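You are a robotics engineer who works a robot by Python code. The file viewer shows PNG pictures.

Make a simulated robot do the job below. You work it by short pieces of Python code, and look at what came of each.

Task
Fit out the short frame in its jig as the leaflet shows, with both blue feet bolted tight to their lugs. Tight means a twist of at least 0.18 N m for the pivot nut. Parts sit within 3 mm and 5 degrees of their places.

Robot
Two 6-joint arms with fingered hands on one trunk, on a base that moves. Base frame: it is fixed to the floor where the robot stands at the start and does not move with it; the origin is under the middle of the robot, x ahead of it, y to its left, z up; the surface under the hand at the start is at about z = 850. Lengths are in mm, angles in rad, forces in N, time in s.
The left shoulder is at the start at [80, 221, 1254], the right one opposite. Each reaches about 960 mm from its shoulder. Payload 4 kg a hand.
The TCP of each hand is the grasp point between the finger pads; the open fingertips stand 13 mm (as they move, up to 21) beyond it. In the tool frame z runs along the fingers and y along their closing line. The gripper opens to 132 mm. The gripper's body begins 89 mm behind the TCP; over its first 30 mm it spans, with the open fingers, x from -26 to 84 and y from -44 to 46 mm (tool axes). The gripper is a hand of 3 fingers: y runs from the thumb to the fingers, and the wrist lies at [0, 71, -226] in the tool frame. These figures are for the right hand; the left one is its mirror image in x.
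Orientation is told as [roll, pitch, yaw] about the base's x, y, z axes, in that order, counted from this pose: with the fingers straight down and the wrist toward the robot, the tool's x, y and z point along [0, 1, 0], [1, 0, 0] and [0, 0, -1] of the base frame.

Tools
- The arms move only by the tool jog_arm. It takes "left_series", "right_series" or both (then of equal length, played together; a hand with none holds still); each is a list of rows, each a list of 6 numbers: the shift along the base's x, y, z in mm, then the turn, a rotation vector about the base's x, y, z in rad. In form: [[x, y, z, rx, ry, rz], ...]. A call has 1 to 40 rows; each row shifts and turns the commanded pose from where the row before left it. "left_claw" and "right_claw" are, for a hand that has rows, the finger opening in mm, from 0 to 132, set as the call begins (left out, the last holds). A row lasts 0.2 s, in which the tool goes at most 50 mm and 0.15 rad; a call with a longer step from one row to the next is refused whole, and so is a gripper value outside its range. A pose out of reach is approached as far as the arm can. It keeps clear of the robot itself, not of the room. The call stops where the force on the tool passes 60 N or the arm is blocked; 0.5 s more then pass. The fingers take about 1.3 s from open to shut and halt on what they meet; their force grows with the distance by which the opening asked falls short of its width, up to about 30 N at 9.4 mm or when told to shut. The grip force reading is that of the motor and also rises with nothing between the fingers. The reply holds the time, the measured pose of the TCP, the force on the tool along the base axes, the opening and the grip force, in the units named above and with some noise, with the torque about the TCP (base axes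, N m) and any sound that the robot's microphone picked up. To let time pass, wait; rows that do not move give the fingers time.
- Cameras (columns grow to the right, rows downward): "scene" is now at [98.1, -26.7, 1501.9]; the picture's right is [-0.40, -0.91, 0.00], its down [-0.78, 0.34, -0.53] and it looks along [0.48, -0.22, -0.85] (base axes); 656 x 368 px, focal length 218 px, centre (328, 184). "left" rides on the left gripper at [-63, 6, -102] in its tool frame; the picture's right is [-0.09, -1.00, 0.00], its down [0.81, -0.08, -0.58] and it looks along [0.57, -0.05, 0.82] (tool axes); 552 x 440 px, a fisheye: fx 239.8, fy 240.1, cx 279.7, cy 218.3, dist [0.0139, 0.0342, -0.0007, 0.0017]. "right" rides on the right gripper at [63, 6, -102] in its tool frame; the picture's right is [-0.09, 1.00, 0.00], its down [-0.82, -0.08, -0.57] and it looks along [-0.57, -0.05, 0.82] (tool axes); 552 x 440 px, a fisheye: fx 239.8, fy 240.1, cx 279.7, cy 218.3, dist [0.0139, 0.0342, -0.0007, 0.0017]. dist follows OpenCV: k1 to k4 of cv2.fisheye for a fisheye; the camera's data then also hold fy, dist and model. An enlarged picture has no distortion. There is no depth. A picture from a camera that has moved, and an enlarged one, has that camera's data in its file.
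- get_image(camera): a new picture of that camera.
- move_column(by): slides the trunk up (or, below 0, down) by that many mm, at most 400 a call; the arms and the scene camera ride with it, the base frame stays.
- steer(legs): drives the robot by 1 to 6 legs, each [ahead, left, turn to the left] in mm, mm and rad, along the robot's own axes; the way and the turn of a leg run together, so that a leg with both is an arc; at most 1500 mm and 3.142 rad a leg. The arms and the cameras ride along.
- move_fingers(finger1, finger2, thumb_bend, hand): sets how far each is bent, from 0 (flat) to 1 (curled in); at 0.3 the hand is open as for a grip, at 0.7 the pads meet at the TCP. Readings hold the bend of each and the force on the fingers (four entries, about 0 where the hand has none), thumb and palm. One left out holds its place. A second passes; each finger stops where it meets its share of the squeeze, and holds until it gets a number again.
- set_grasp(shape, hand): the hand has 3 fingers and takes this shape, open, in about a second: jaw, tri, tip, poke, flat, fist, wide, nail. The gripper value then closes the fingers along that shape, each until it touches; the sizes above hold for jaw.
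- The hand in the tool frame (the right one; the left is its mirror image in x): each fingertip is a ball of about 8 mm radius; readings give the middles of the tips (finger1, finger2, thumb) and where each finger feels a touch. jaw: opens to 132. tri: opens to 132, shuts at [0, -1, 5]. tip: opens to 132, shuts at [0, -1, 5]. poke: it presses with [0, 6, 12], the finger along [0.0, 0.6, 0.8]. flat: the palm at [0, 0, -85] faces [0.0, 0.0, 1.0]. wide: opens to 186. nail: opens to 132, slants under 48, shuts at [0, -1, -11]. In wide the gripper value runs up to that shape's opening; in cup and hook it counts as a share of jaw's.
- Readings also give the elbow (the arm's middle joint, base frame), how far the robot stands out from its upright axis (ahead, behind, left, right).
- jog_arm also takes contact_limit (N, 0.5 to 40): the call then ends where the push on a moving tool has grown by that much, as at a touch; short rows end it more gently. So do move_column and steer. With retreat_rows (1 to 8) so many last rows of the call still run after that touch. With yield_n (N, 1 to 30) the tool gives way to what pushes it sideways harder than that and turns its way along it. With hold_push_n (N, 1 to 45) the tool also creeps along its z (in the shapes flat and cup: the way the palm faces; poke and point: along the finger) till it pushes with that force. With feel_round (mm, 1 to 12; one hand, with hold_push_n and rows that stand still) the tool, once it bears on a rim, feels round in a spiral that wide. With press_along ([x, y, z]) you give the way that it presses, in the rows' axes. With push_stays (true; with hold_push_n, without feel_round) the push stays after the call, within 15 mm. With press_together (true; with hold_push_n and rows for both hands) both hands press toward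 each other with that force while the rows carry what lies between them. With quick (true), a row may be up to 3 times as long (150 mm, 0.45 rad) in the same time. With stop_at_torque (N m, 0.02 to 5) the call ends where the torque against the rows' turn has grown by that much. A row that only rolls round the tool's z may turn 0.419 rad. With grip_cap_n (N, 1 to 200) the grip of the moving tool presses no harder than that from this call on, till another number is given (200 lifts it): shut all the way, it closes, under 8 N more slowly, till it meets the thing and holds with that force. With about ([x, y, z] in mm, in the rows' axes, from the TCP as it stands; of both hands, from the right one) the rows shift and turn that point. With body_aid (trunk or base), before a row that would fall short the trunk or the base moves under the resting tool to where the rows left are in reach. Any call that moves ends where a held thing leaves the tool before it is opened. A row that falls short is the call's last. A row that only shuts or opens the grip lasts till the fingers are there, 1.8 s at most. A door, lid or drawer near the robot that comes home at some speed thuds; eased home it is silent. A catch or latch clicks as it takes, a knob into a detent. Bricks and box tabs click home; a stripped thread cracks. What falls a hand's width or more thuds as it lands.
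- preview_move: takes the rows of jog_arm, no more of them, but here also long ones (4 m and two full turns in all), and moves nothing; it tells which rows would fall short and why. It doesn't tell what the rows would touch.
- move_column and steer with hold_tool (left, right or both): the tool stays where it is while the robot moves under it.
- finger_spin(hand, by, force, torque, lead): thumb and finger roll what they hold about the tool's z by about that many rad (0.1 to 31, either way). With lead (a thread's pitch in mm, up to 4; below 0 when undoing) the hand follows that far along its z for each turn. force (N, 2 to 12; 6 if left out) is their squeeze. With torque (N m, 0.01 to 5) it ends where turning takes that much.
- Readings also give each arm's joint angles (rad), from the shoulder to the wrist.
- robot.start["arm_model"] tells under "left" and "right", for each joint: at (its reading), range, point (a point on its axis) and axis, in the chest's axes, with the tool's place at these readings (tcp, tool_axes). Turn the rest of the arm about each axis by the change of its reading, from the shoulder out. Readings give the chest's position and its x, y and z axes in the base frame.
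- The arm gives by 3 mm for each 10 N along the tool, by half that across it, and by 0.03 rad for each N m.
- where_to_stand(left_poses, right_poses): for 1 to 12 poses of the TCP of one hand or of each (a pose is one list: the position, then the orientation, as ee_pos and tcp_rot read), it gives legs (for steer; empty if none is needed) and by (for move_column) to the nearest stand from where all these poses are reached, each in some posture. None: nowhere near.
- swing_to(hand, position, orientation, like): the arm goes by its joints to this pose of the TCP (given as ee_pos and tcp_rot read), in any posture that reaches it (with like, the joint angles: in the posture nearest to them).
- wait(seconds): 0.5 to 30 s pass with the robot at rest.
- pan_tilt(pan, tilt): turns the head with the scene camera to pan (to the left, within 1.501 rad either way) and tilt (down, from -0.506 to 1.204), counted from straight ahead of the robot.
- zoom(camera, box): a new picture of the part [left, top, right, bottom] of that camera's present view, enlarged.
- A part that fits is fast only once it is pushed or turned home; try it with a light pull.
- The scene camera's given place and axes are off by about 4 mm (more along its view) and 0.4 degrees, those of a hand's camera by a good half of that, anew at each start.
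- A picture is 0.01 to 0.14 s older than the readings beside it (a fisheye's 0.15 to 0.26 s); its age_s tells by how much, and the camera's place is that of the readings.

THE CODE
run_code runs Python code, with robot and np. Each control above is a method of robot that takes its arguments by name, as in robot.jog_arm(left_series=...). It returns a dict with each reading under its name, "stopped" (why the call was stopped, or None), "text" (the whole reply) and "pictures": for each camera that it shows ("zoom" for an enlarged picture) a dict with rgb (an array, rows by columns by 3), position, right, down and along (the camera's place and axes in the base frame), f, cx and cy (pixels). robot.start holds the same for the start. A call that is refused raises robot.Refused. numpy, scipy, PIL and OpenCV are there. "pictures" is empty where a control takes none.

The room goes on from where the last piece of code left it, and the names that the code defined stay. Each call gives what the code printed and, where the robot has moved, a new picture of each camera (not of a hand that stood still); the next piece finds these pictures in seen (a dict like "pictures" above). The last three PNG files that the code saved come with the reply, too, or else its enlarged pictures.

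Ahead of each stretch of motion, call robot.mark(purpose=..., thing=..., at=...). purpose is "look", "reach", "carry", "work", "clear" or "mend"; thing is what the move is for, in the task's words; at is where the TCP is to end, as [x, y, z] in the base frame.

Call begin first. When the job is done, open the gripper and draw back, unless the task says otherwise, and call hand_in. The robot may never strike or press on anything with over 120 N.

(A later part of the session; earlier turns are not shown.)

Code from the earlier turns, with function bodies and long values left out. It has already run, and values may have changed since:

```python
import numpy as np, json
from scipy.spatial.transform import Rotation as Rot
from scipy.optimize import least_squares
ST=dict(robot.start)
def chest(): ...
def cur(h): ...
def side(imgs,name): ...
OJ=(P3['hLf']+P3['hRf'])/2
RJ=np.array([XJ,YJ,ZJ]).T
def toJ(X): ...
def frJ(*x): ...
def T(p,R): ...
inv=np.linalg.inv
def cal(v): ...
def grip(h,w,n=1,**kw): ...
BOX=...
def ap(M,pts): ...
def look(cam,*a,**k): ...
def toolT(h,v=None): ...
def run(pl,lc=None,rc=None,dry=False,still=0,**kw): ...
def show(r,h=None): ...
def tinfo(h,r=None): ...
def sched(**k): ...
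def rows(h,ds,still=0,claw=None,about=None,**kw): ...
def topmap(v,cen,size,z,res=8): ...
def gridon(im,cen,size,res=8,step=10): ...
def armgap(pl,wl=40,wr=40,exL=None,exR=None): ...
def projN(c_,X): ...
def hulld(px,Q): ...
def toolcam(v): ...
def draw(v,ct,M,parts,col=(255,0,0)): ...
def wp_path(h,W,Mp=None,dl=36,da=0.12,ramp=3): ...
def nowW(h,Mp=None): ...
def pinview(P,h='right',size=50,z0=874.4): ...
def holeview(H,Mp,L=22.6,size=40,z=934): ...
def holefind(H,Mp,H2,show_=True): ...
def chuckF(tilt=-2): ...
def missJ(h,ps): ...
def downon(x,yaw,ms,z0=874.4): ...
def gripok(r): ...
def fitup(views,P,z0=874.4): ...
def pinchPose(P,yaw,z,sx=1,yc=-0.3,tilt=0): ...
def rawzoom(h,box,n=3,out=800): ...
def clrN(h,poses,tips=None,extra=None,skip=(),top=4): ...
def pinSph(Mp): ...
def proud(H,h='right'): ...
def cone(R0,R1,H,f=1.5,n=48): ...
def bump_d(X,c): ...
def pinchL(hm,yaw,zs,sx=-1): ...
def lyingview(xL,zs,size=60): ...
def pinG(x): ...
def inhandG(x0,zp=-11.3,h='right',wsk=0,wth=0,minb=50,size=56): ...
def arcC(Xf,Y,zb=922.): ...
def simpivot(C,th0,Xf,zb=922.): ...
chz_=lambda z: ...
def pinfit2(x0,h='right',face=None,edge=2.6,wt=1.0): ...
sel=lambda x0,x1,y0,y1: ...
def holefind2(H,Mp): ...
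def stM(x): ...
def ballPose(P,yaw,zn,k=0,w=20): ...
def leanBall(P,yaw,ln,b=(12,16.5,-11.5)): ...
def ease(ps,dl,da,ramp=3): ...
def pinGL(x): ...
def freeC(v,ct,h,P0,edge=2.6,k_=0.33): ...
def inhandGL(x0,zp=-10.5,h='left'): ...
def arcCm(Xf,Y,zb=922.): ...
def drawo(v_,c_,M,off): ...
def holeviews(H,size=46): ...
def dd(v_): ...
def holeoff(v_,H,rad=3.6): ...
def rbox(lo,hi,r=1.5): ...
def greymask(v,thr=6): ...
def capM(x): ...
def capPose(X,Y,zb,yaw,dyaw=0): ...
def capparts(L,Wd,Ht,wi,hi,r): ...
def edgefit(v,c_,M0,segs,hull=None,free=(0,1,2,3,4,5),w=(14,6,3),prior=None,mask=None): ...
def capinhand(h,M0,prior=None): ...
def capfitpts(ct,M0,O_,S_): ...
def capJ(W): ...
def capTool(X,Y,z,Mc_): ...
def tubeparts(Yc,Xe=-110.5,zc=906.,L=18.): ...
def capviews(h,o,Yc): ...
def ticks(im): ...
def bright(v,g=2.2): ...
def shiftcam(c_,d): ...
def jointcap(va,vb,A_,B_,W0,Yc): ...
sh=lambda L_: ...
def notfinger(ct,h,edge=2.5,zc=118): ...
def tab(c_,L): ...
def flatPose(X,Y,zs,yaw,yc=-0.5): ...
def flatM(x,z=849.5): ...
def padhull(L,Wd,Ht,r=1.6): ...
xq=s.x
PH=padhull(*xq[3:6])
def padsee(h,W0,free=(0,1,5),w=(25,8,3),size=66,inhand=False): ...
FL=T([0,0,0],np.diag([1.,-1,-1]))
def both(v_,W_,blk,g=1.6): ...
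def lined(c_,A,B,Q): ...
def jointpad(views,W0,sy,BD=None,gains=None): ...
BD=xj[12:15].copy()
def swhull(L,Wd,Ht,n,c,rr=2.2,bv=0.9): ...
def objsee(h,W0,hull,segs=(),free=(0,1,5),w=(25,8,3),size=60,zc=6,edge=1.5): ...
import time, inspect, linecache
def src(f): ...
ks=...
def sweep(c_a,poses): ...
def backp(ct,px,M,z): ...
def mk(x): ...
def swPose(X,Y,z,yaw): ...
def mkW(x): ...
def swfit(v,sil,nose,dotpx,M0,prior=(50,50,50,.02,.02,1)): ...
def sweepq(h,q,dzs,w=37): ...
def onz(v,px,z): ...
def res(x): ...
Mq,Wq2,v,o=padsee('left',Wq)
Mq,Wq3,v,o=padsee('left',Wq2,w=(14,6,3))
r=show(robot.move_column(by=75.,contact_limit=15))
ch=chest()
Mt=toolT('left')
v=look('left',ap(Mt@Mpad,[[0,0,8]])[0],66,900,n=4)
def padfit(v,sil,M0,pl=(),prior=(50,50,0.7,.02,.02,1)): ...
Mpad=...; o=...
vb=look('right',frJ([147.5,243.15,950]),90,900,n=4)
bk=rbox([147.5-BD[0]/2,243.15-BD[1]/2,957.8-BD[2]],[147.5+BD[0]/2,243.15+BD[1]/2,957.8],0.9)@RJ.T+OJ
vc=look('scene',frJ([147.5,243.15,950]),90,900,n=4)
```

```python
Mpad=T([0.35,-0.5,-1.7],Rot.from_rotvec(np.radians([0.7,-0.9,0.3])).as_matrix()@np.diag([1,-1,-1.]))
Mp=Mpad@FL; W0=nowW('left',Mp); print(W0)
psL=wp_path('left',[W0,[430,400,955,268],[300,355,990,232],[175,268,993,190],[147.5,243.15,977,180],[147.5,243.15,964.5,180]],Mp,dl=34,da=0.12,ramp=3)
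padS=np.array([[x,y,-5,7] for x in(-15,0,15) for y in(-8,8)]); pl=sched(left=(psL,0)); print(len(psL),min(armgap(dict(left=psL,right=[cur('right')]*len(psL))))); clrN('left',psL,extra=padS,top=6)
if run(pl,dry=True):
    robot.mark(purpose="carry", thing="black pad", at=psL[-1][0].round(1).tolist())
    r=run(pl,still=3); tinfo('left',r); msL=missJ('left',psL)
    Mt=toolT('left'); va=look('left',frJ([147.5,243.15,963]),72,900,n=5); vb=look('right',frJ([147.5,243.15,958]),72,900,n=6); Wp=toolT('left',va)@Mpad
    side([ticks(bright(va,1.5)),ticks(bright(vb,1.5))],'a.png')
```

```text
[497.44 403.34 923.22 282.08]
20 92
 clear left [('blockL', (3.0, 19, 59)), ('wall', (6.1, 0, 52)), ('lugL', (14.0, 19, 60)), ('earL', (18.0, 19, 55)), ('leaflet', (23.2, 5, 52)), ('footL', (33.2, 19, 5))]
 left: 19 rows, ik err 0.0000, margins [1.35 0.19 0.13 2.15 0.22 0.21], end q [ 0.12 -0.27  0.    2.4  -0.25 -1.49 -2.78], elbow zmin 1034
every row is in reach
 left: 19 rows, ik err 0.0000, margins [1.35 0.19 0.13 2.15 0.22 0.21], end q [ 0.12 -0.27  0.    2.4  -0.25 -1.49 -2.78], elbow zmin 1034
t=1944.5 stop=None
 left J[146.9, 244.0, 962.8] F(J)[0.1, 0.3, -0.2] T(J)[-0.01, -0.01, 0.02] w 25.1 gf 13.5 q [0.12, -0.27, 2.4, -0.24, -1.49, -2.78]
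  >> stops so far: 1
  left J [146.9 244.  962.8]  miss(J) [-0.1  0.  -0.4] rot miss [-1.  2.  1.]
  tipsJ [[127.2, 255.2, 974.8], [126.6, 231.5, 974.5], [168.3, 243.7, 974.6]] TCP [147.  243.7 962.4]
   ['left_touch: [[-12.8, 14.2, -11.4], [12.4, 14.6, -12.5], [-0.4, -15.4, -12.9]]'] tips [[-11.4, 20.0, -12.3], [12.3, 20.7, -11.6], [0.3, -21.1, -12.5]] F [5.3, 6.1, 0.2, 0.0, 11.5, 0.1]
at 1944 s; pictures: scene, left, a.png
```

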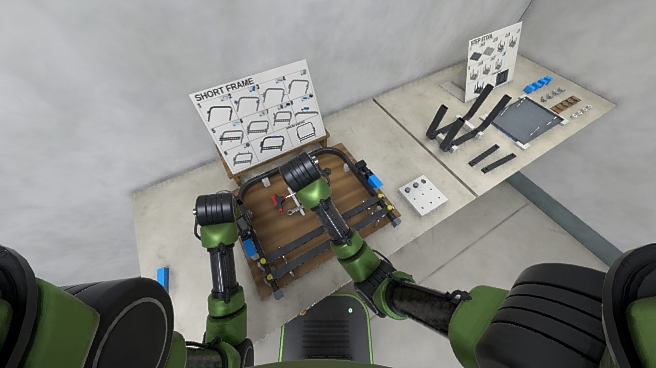

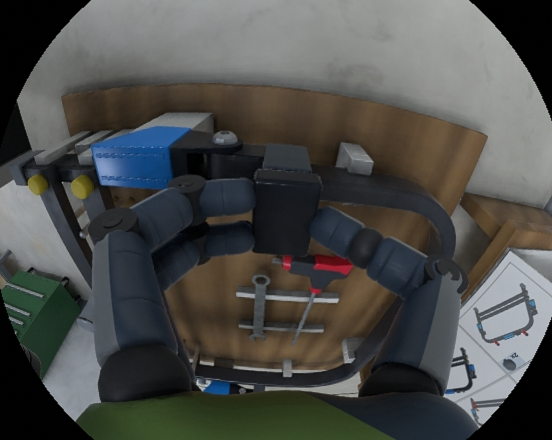

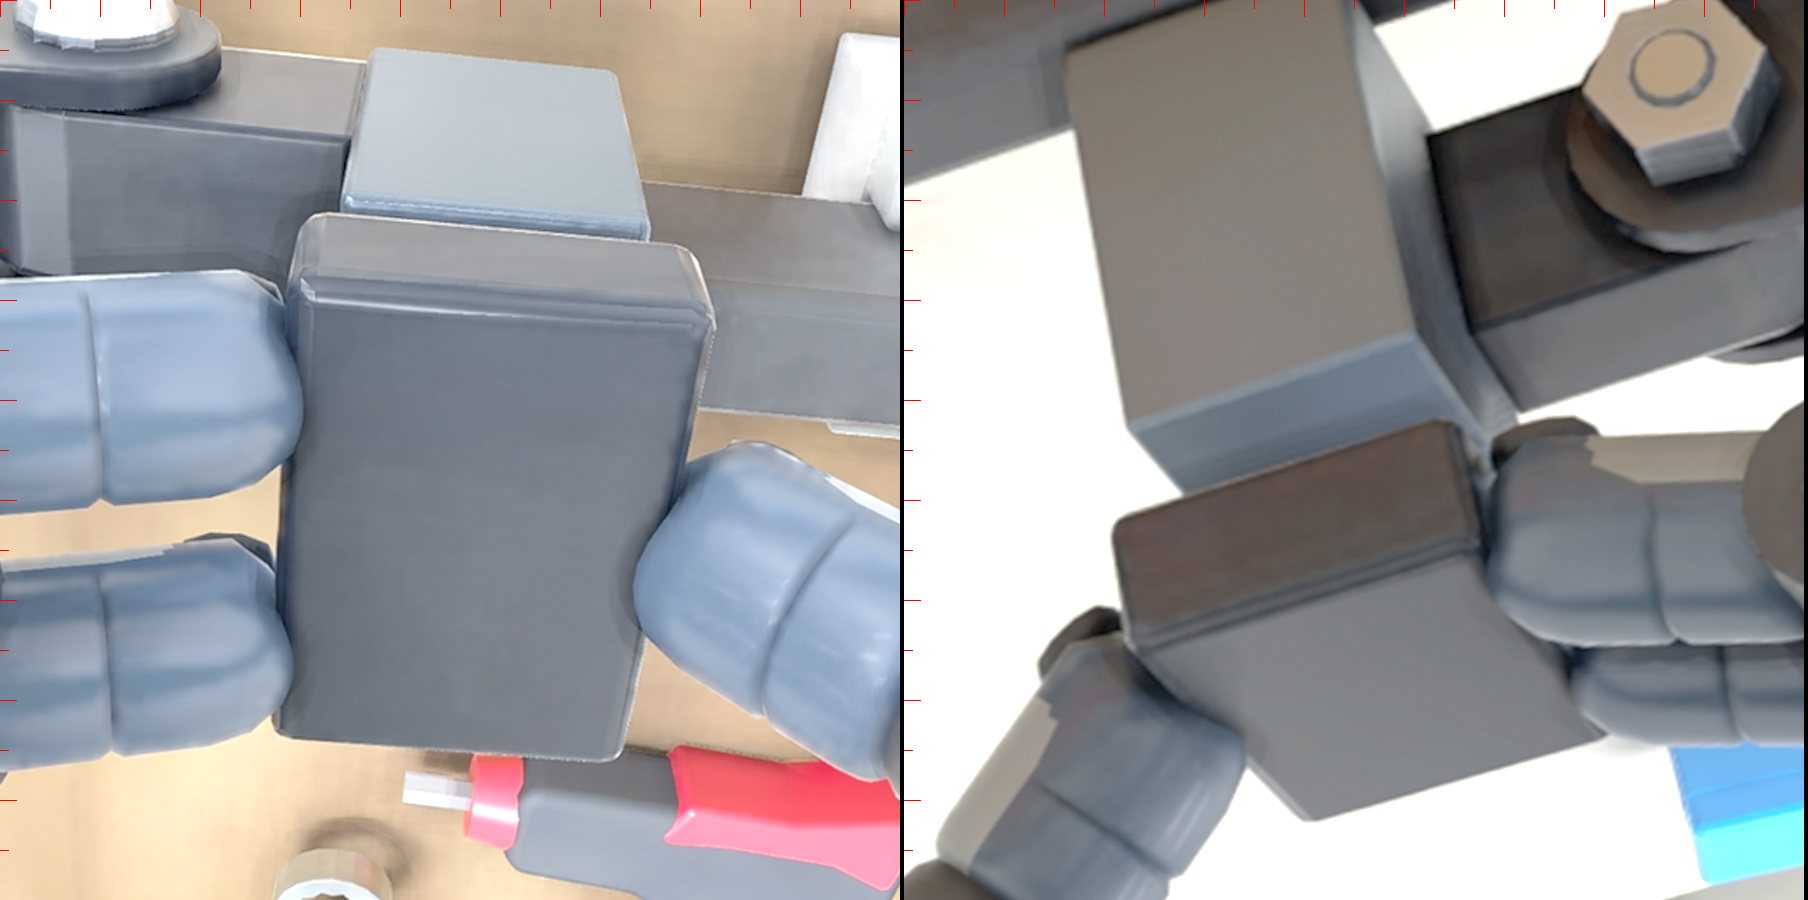

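```python
Lp,Wdp,Htp=xq[3:6]
A_=dict(sil=[(325,213),(500,229),(678,245),(700,268),(714,325),(700,405),(690,455),(640,660),(628,740),(612,759),(450,748),(290,737),(274,720),(280,520),(288,275),(302,228)],blk=[(378,48),(490,59),(606,70),(617,78),(635,150),(648,225),(366,65),(352,140),(343,200)],
 pl=[([-Lp/2,-10,Htp-1.6],[-Lp/2,10,Htp-1.6],[(303,265),(697,299)])],bl=[(lambda lo,hi:[lo[0],hi[1],hi[2]-.5],lambda lo,hi:[hi[0],hi[1],hi[2]-.5],[(347,196),(643,220)])])
B_=dict(w=0.8,sil=sh([(1130,513),(1280,467),(1432,421),(1458,428),(1113,530),(1120,580),(1128,635),(1250,760),(1300,815),(1320,820),(1450,783),(1595,741)]),blk=sh([(1066,52),(1095,230),(1126,420),(1150,455),(1178,490),(1385,55),(1420,120),(1100,38),(1200,8)]),
 pl=[([Lp/2,-10,Htp-0.8],[Lp/2,10,Htp-0.8],sh([(1150,648),(1460,551)]))],bl=[(lambda lo,hi:[lo[0],lo[1],hi[2]-.3],lambda lo,hi:[hi[0],lo[1],hi[2]-.3],sh([(1135,425),(1408,338)]))])
Wf,rv,xj3=jointpad([(va,A_),(vb,B_)],Wp,1,BD=BD)
Wf2,rv2,xj4=jointpad([(va,A_),(vb,B_)],Wp,1)
```

```text
pad - block top [-0.05  0.27  8.78] turn [0.6 0.6 0.5] rest [ -0.1  -0.2   2.2  -2.8 -10.6   5. ] rms 2.47
  pad - block top [0.13 0.89 7.26] turn [0.  0.8 0.5] rest [ 0.   0.6  0.9 -1.5 -6.3  1.6 24.  40.1 36.4] rms 2.44
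at 1944 s; pictures: a.png
```

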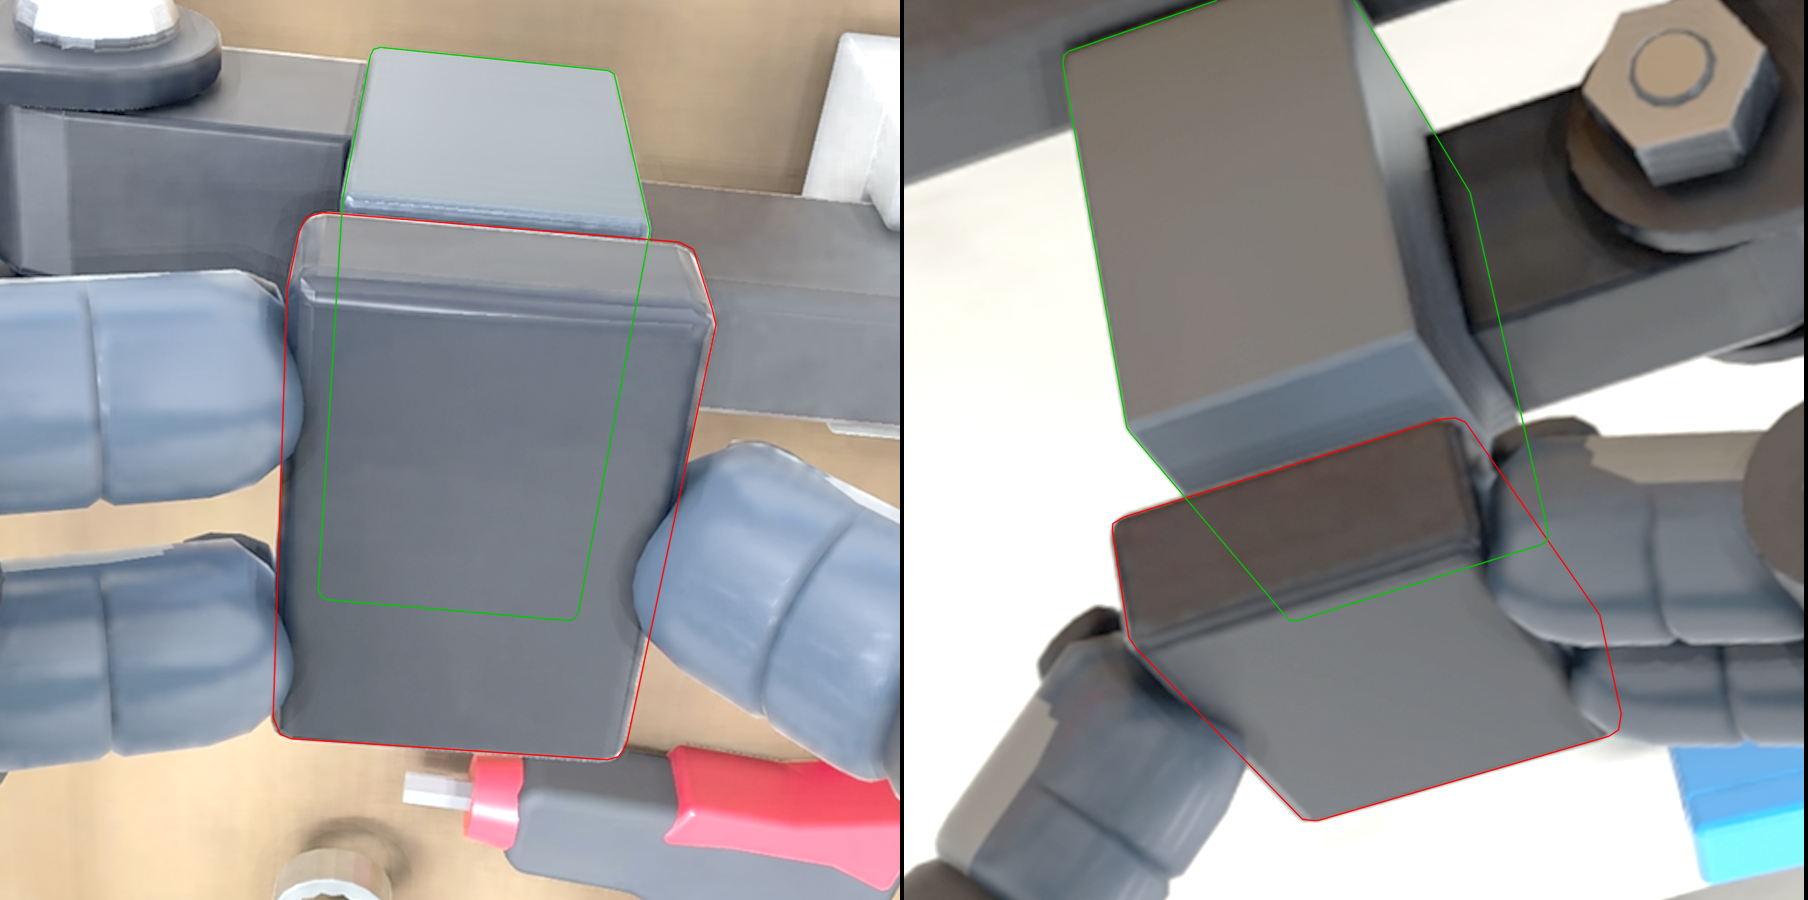

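```python
rv0=-np.radians([0.3,0.7,0.5])
r=rows('left',[(0,0,-2,*(rv0/2)),(0,0,-2.4,*(rv0/2)),(0,0,-1.8)],still=3,about=Wp[:3,3]); tinfo('left',r)
va=look('left',frJ([147.5,243.15,959]),72,900,n=5); vb=look('right',frJ([147.5,243.15,956]),72,900,n=6); Wp=toolT('left',va)@Mpad; print(toJ(Wp[:3,3]))
side([ticks(bright(va,1.3)),ticks(bright(vb,1.1))],'a.png')
```

```text
t=1945.7 stop=None
 left J[147.0, 242.0, 957.6] F(J)[-1.0, 1.0, 0.1] T(J)[0.01, -0.02, -0.04] w 25.1 gf 13.8 q [0.12, -0.28, 2.39, -0.25, -1.45, -2.78]
  >> stops so far: 1
  tipsJ [[127.4, 254.2, 969.4], [126.5, 230.5, 969.1], [168.4, 242.2, 969.6]] TCP [147.2 242.5 957.2]
   ['left_touch: [[-12.7, 14.1, -10.2], [11.9, 13.7, -12.0], [-0.2, -14.7, -11.5]]'] tips [[-11.4, 20.0, -12.3], [12.3, 20.7, -11.6], [0.3, -21.1, -12.5]] F [5.4, 6.1, 0.0, 0.0, 11.6, 0.0]
[147.75 242.17 958.92]
at 1946 s; pictures: scene, left, a.png
```

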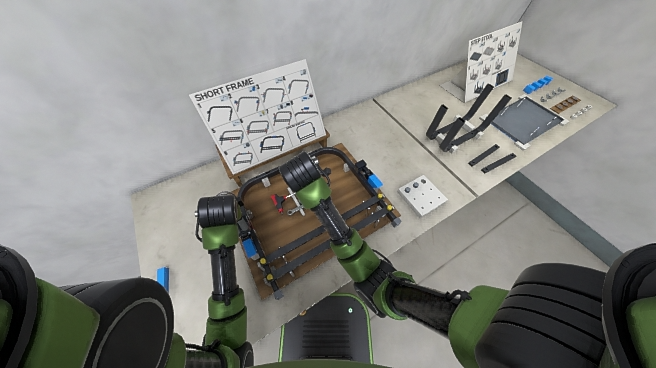

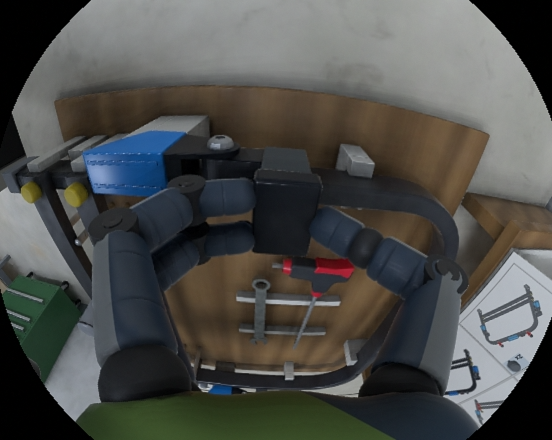

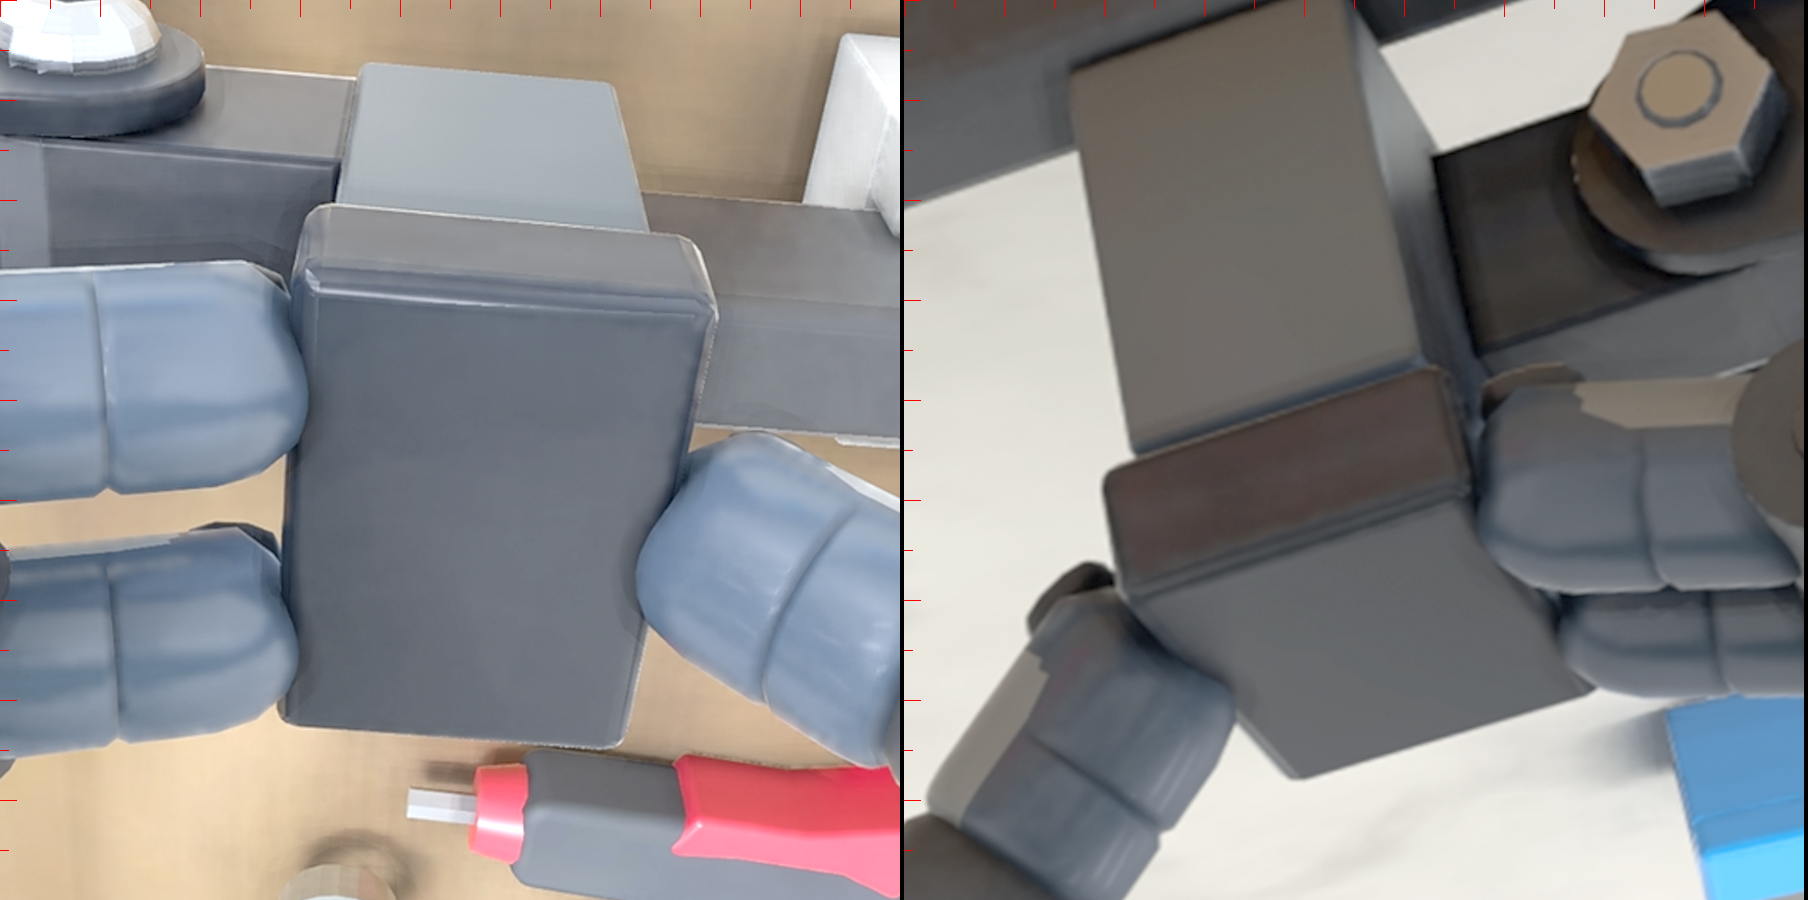

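```python
A_=dict(sil=[(330,203),(500,219),(682,236),(703,258),(718,315),(704,395),(694,445),(643,650),(630,728),(614,747),(450,736),(295,725),(279,708),(285,510),(293,268),(307,218)],blk=[(370,63),(490,72),(604,81),(614,90),(632,160),(647,225),(358,78),(347,140),(337,198)],
 pl=[([-Lp/2,-10,Htp-1.6],[-Lp/2,10,Htp-1.6],[(308,255),(701,289)])])
B_=dict(w=0.8,sil=sh([(1120,463),(1280,412),(1422,367),(1446,372),(1102,484),(1109,535),(1117,590),(1245,725),(1288,774),(1308,778),(1450,735),(1590,692)]),blk=sh([(1070,75),(1100,260),(1130,440),(1390,75),(1428,138),(1110,58),(1220,25)]),
 pl=[([Lp/2,-10,Htp-0.8],[Lp/2,10,Htp-0.8],sh([(1140,600),(1450,498)]))],bl=[(lambda lo,hi:[lo[0],lo[1],hi[2]-.3],lambda lo,hi:[hi[0],lo[1],hi[2]-.3],sh([(1140,447),(1413,358)]))])
Wf2,rv2,xj4=jointpad([(va,A_),(vb,B_)],Wp,1)
Wf,rv,xj3=jointpad([(va,A_),(vb,B_)],Wp,1,BD=BD)
```

```text
pad - block top [0.45 0.41 1.33] turn [-0.1  0.1 -0.3] rest [ 0.2  1.3  0.  -1.2 -5.1  1.2 24.  39.1 36.1] rms 2.29
  pad - block top [0.38 0.2  2.09] turn [ 0.6 -0.1 -0.3] rest [ 0.1  1.   0.6 -2.5 -9.6  4.1] rms 2.5
at 1946 s; pictures: a.png
```

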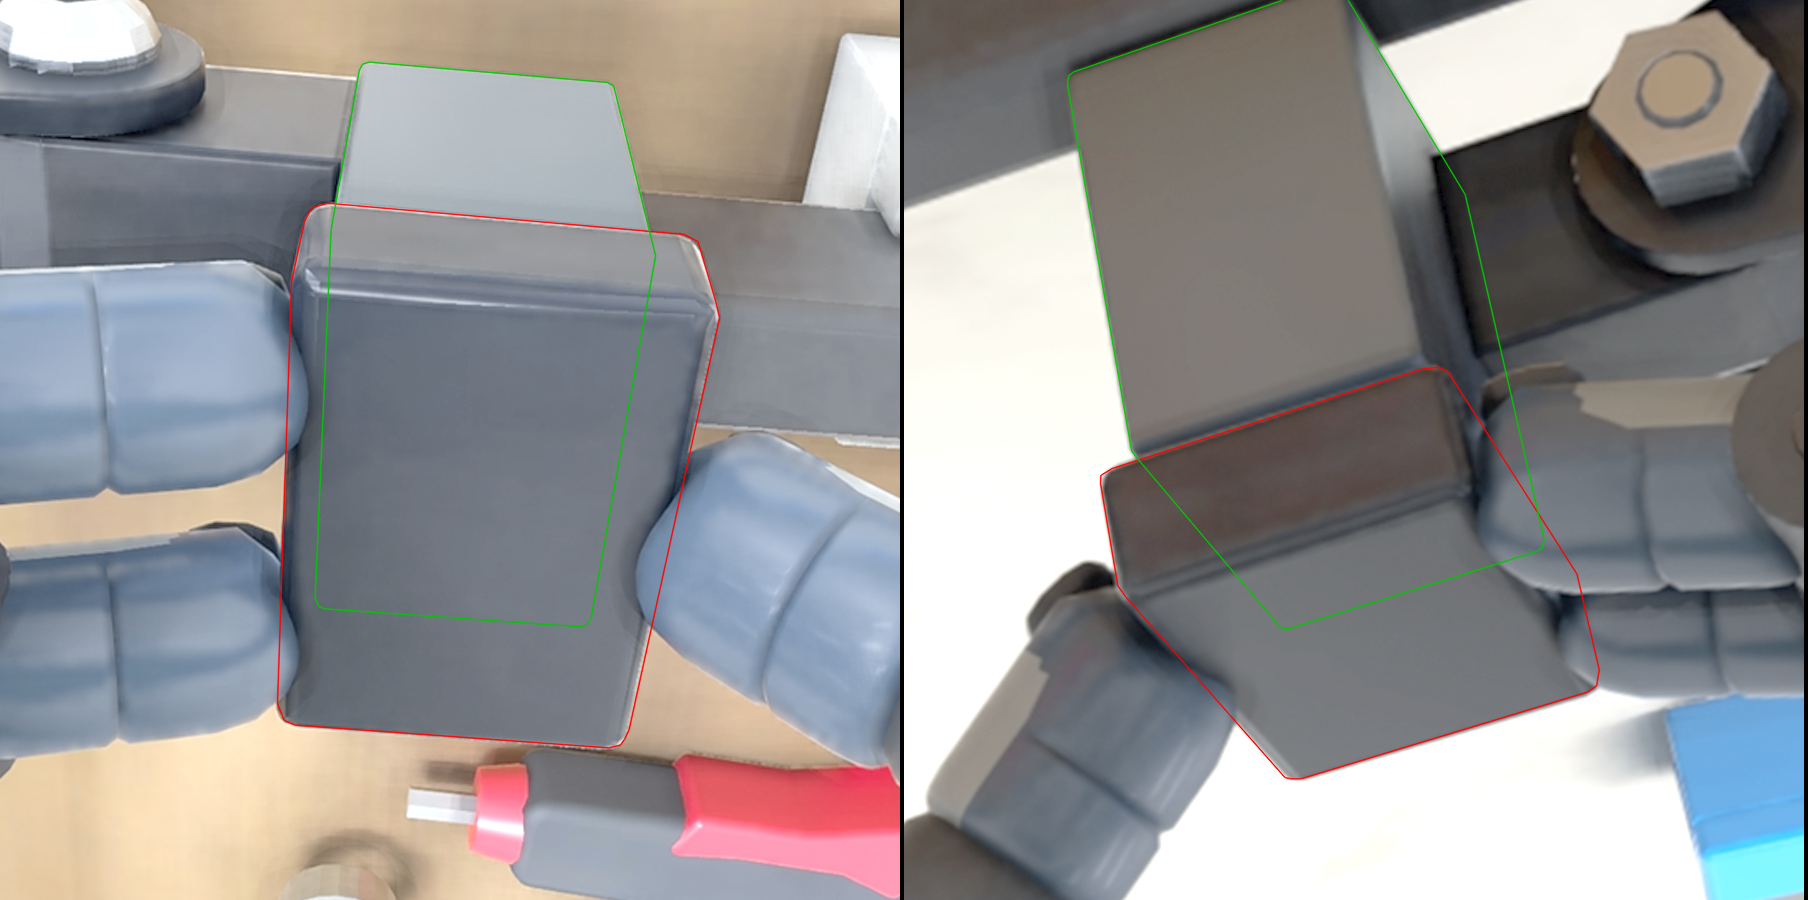

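```python
robot.mark(purpose="work", thing="black pad", at=frJ([147.3,243,949]).round(1).tolist())
r=rows('left',[(-0.2,-0.1,-1.0)]+[(0,0,-1.2)]*10,contact_limit=3.5); tinfo('left',r); print([l for l in r['text'].split('\n') if 'heard' in l or 'sound' in l])
va=look('left',frJ([147.5,243.15,954]),72,900,n=4); vb=look('right',frJ([147.5,243.15,953]),72,900,n=4); print(toJ((toolT('left',va)@Mpad)[:3,3]))
side([ticks(bright(va,1.3)),ticks(bright(vb,1.1))],'a.png')
```

```text
t=1948.6 stop=stopped in row 11 (left hand): the force on the tool changed by as much as was asked; the commanded pose now lies on the row's line, as far along as the tool got
 left J[147.1, 243.2, 947.5] F(J)[0.4, 0.5, -0.5] T(J)[-0.02, -0.02, -0.03] w 25.1 gf 13.9 q [0.12, -0.3, 2.37, -0.25, -1.42, -2.78]
  >> heard: snap | stops so far: 1 | stopped in row 11 (left hand): the force on the tool changed by as much as was asked; the commanded pose now lies on the row's line, as far along as the tool got
  tipsJ [[127.1, 255.4, 957.6], [128.0, 231.7, 959.2], [168.3, 242.8, 959.6]] TCP [147.1 243.  947.2]
   ['left_touch: [[-12.5, 13.6, -11.2], [12.0, 13.8, -11.8], [-0.1, -15.1, -11.8]]'] tips [[-12.0, 20.1, -10.5], [11.7, 19.1, -11.7], [0.3, -21.1, -12.5]] F [5.4, 6.2, 0.0, 0.0, 12.0, 0.0]
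['heard: snap']
[147.6  242.71 948.92]
at 1949 s; pictures: scene, left, a.png
```

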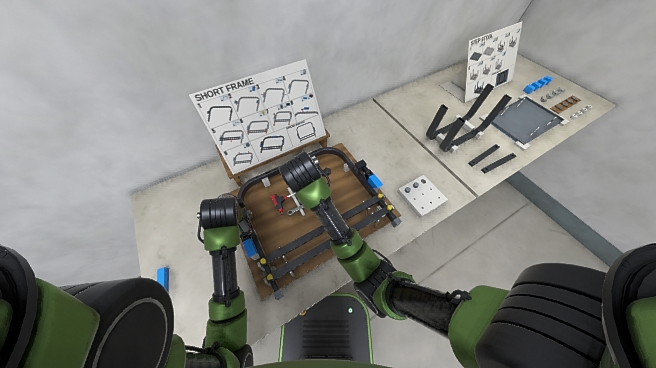

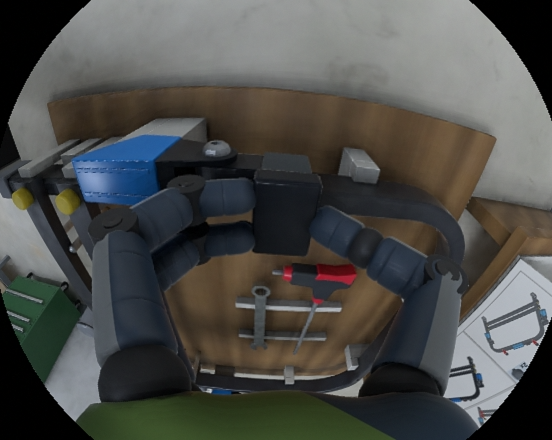

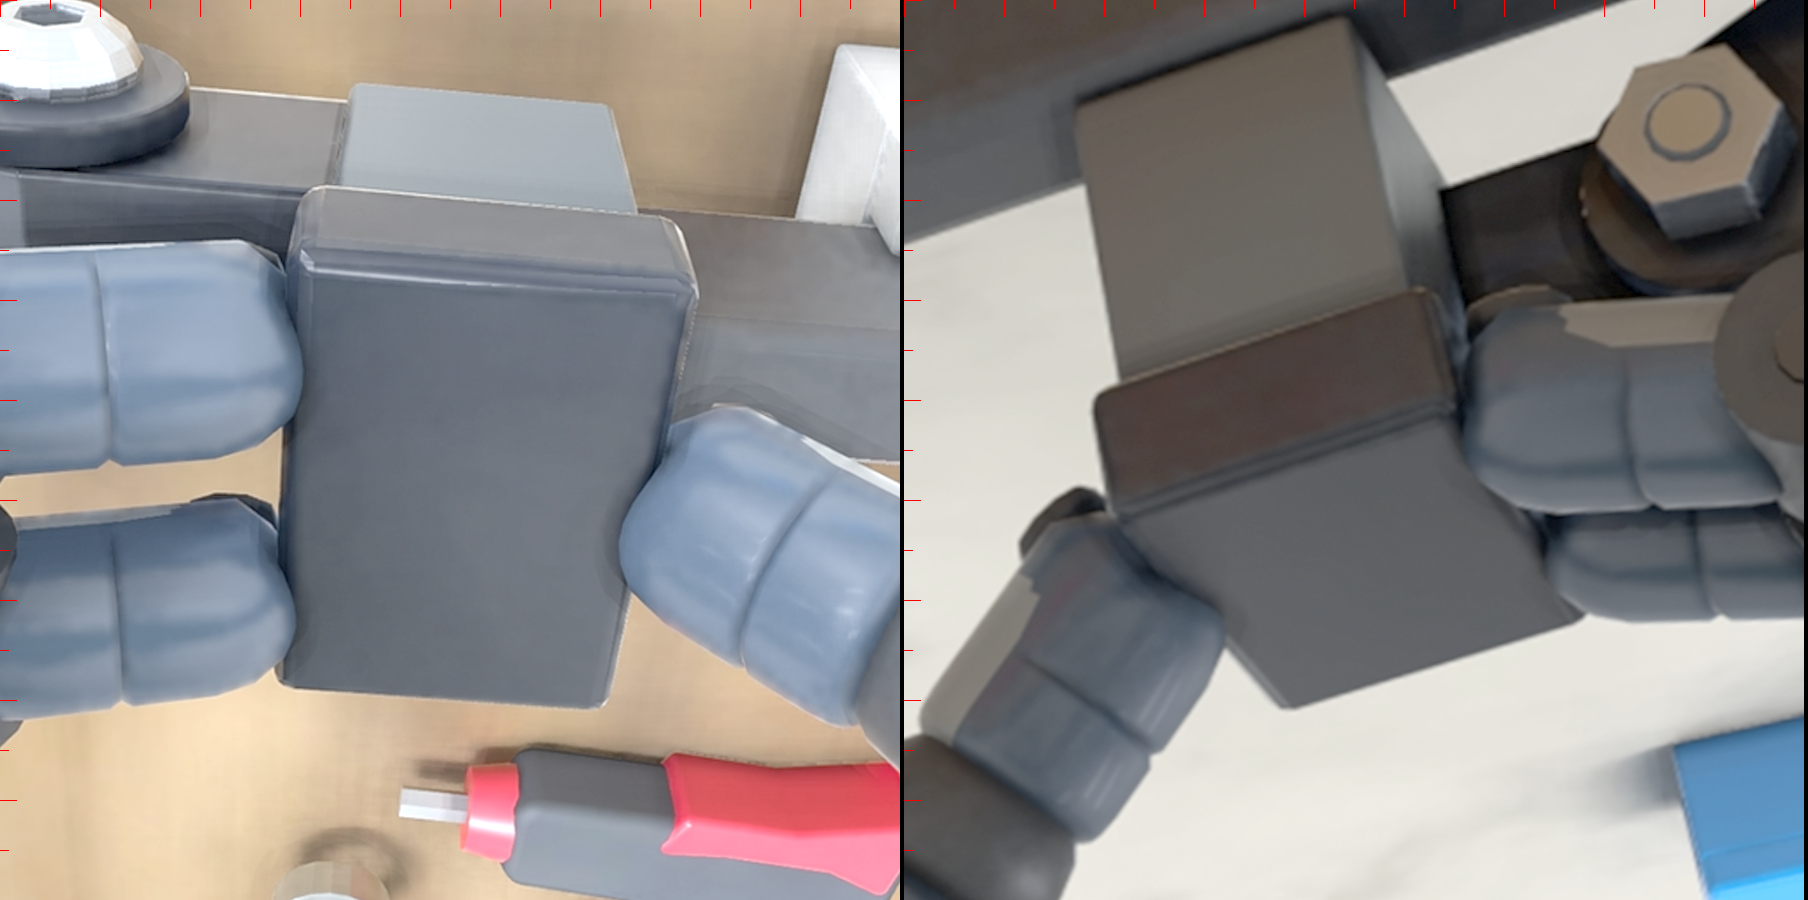

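```python
r=rows('left',[(0,0,0.7)]*5,contact_limit=2.5); tinfo('left',r)
vb2=look('right',frJ([147.5,243.15,953]),72,900,n=4); side([ticks(bright(vb,1.1)),ticks(bright(vb2,1.1))],'a.png')
```

```text
t=1950.2 stop=stopped in row 5 (left hand): the force on the tool changed by as much as was asked; the commanded pose now lies on the row's line, as far along as the tool got
 left J[147.3, 243.3, 948.0] F(J)[0.8, -0.5, -1.1] T(J)[0.03, 0.02, 0.0] w 24.3 gf 14.4 q [0.12, -0.3, 2.37, -0.25, -1.42, -2.78]
  >> stops so far: 1 | stopped in row 5 (left hand): the force on the tool changed by as much as was asked; the commanded pose now lies on the row's line, as far along as the tool got
  tipsJ [[127.3, 255.5, 958.1], [126.5, 231.6, 959.4], [168.4, 242.9, 960.1]] TCP [147.2 243.2 947.7]
   ['left_touch: [[-11.8, 13.7, -11.2], [12.6, 14.2, -12.5], [-0.3, -14.6, -11.7]]'] tips [[-12.0, 20.1, -10.5], [11.9, 20.7, -11.4], [0.3, -21.1, -12.5]] F [5.0, 5.9, 0.1, 0.0, 11.3, 0.0]
at 1950 s; pictures: scene, a.png
```

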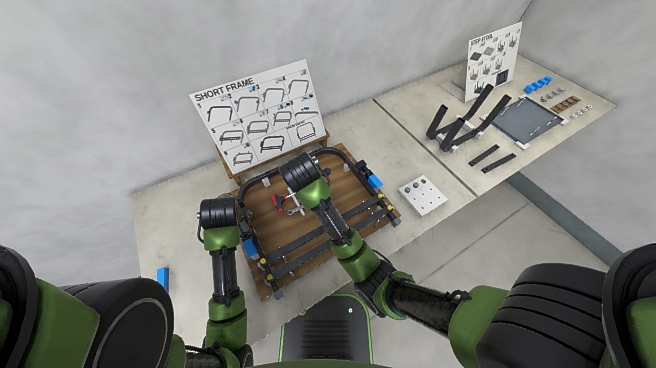

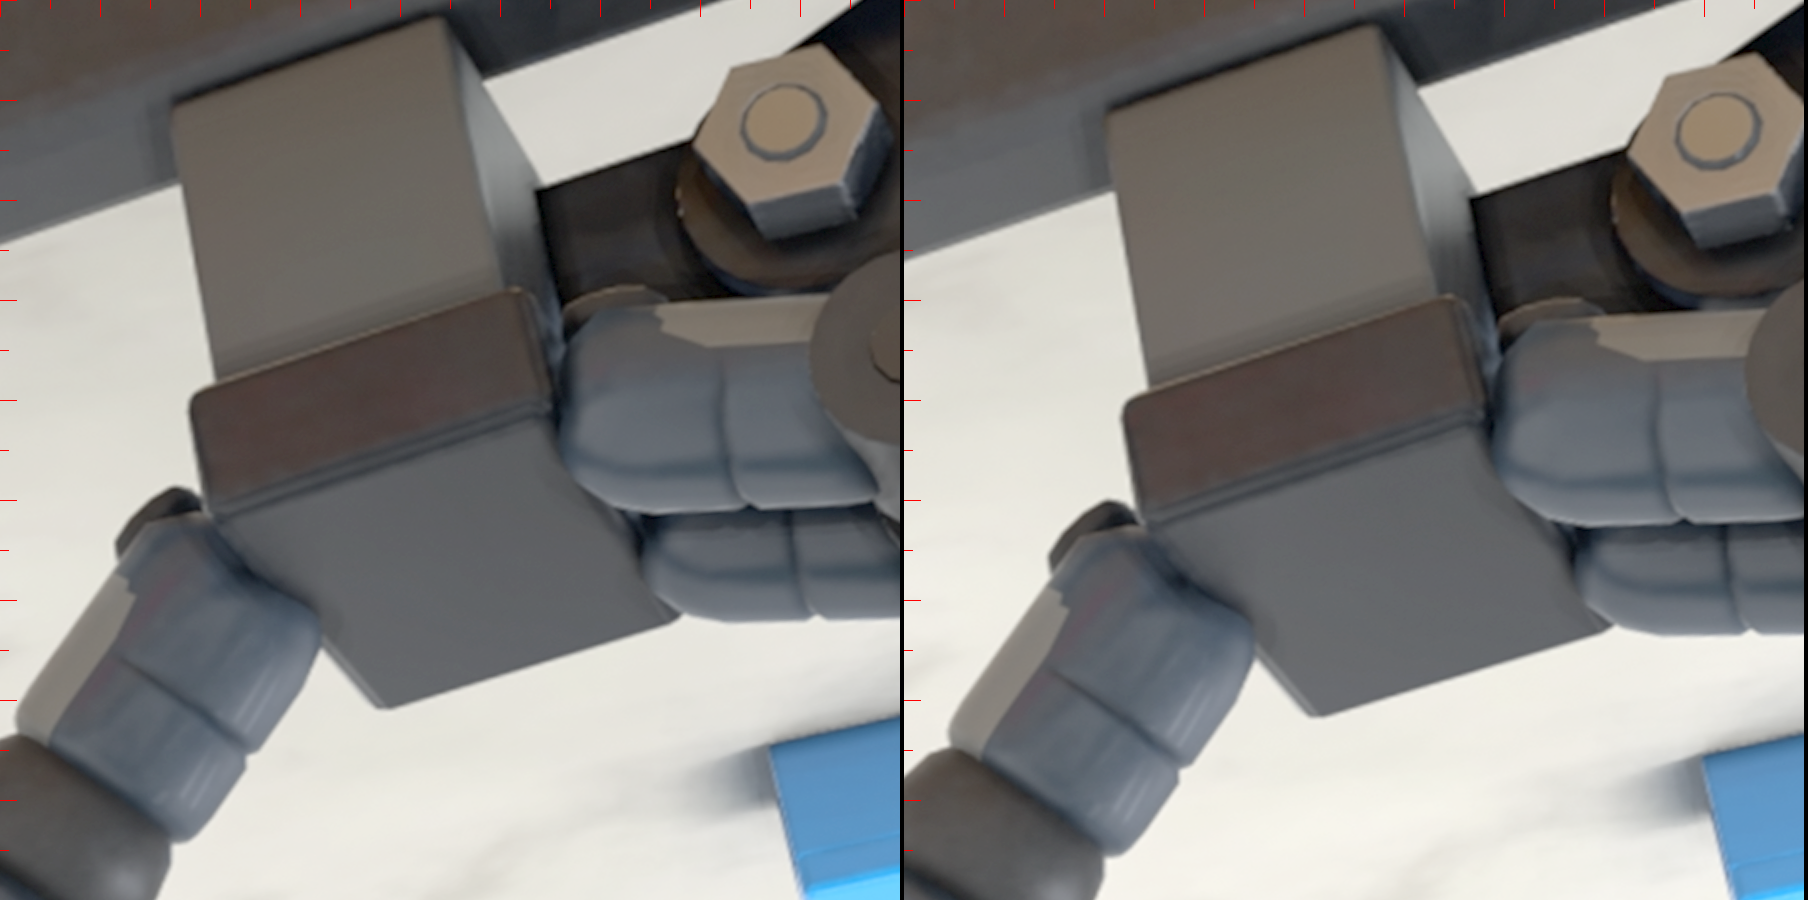

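```python
BOX['padL']=([132,221,948],[163,265,962])
vg=look('scene',frJ([129.4,553,861]),130,900,n=6); vg2=look('right',frJ([129.4,553,861]),130,900,n=6)
def gripH(Lg=89,Wg=23,Hg=23,r=1.2): return rbox([-Lg/2,-Wg/2,0],[Lg/2,Wg/2,Hg],r)
GH=gripH(); M0=flatM([129.4,553,np.radians(-10)])
side([ticks(draw(vg,cal(vg),M0,[GH])),ticks(draw(vg2,cal(vg2),M0,[GH]))],'a.png')
vh=look('scene',frJ([323,60,922]),220,900,n=6); vh2=look('left',frJ([323,60,922]),220,900,n=5)
side([gridon(topmap(vh,(323,65),180,922,5),(323,65),180,5,20),gridon(topmap(vh2,(323,65),180,922,5),(323,65),180,5,20)],'b.png')
```

```text
at 1950 s; pictures: a.png, b.png
```

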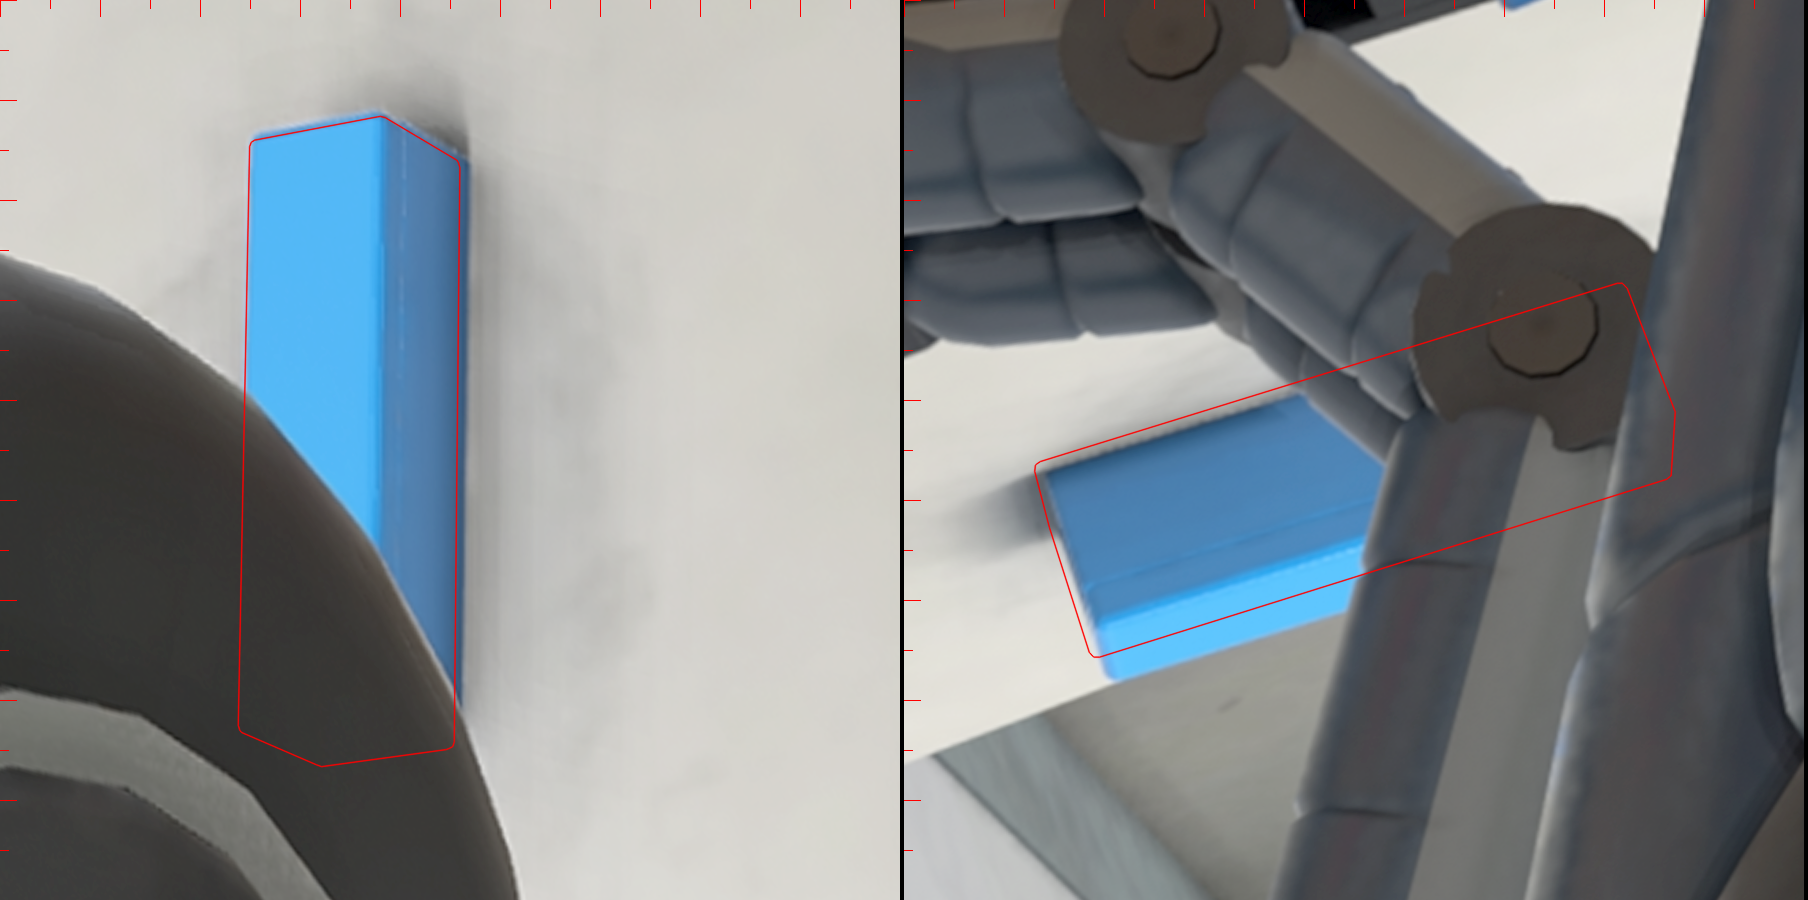

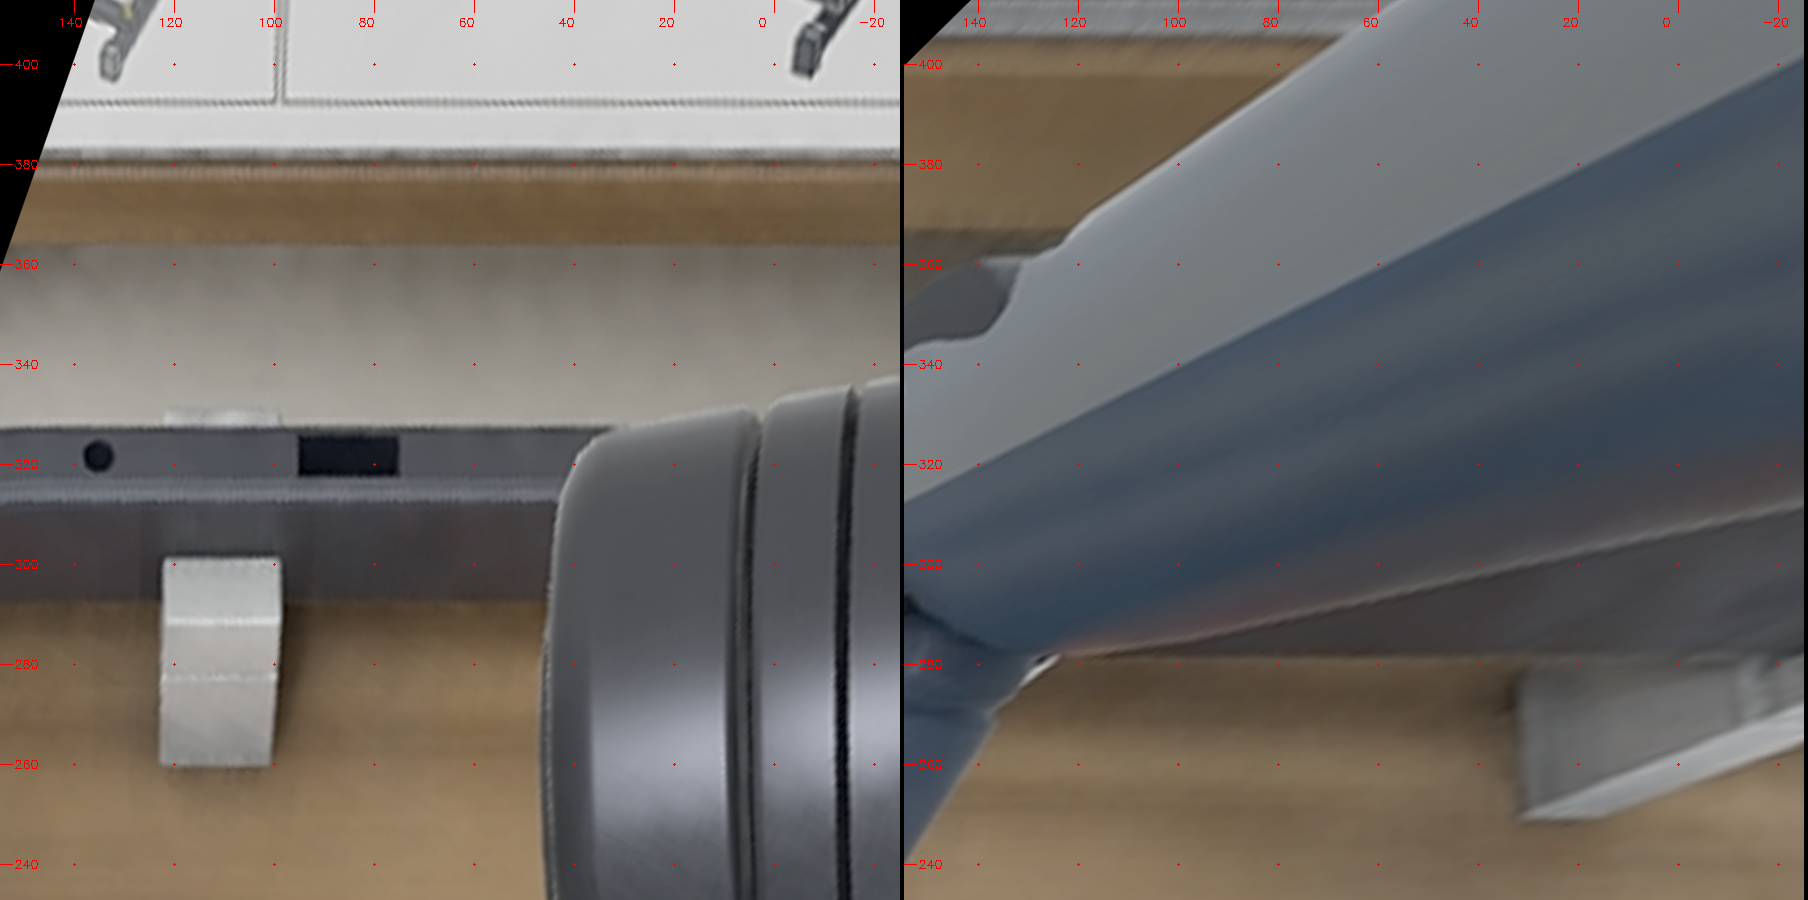

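```python
Pc=frJ([385,215,945])
w1=look('scene',Pc,160,900,n=4); w2=look('left',Pc,160,900,n=4)
side([ticks(bright(w1,1.0)),ticks(bright(w2,1.2))],'a.png')
w3=look('scene',frJ([480,220,1250]),300,900,n=3); w4=look('right',frJ([385,0,990]),300,900,n=4); side([ticks(bright(w3,1.0)),ticks(bright(w4,1.0))],'b.png')
print([toJ(cal(w)['position']).round() for w in(w1,w2,w4)])
```

```text
[array([-235.,  136., 1650.]), array([ 141.,  308., 1047.]), array([  83.,  -37., 1113.])]
at 1950 s; pictures: a.png, b.png
```

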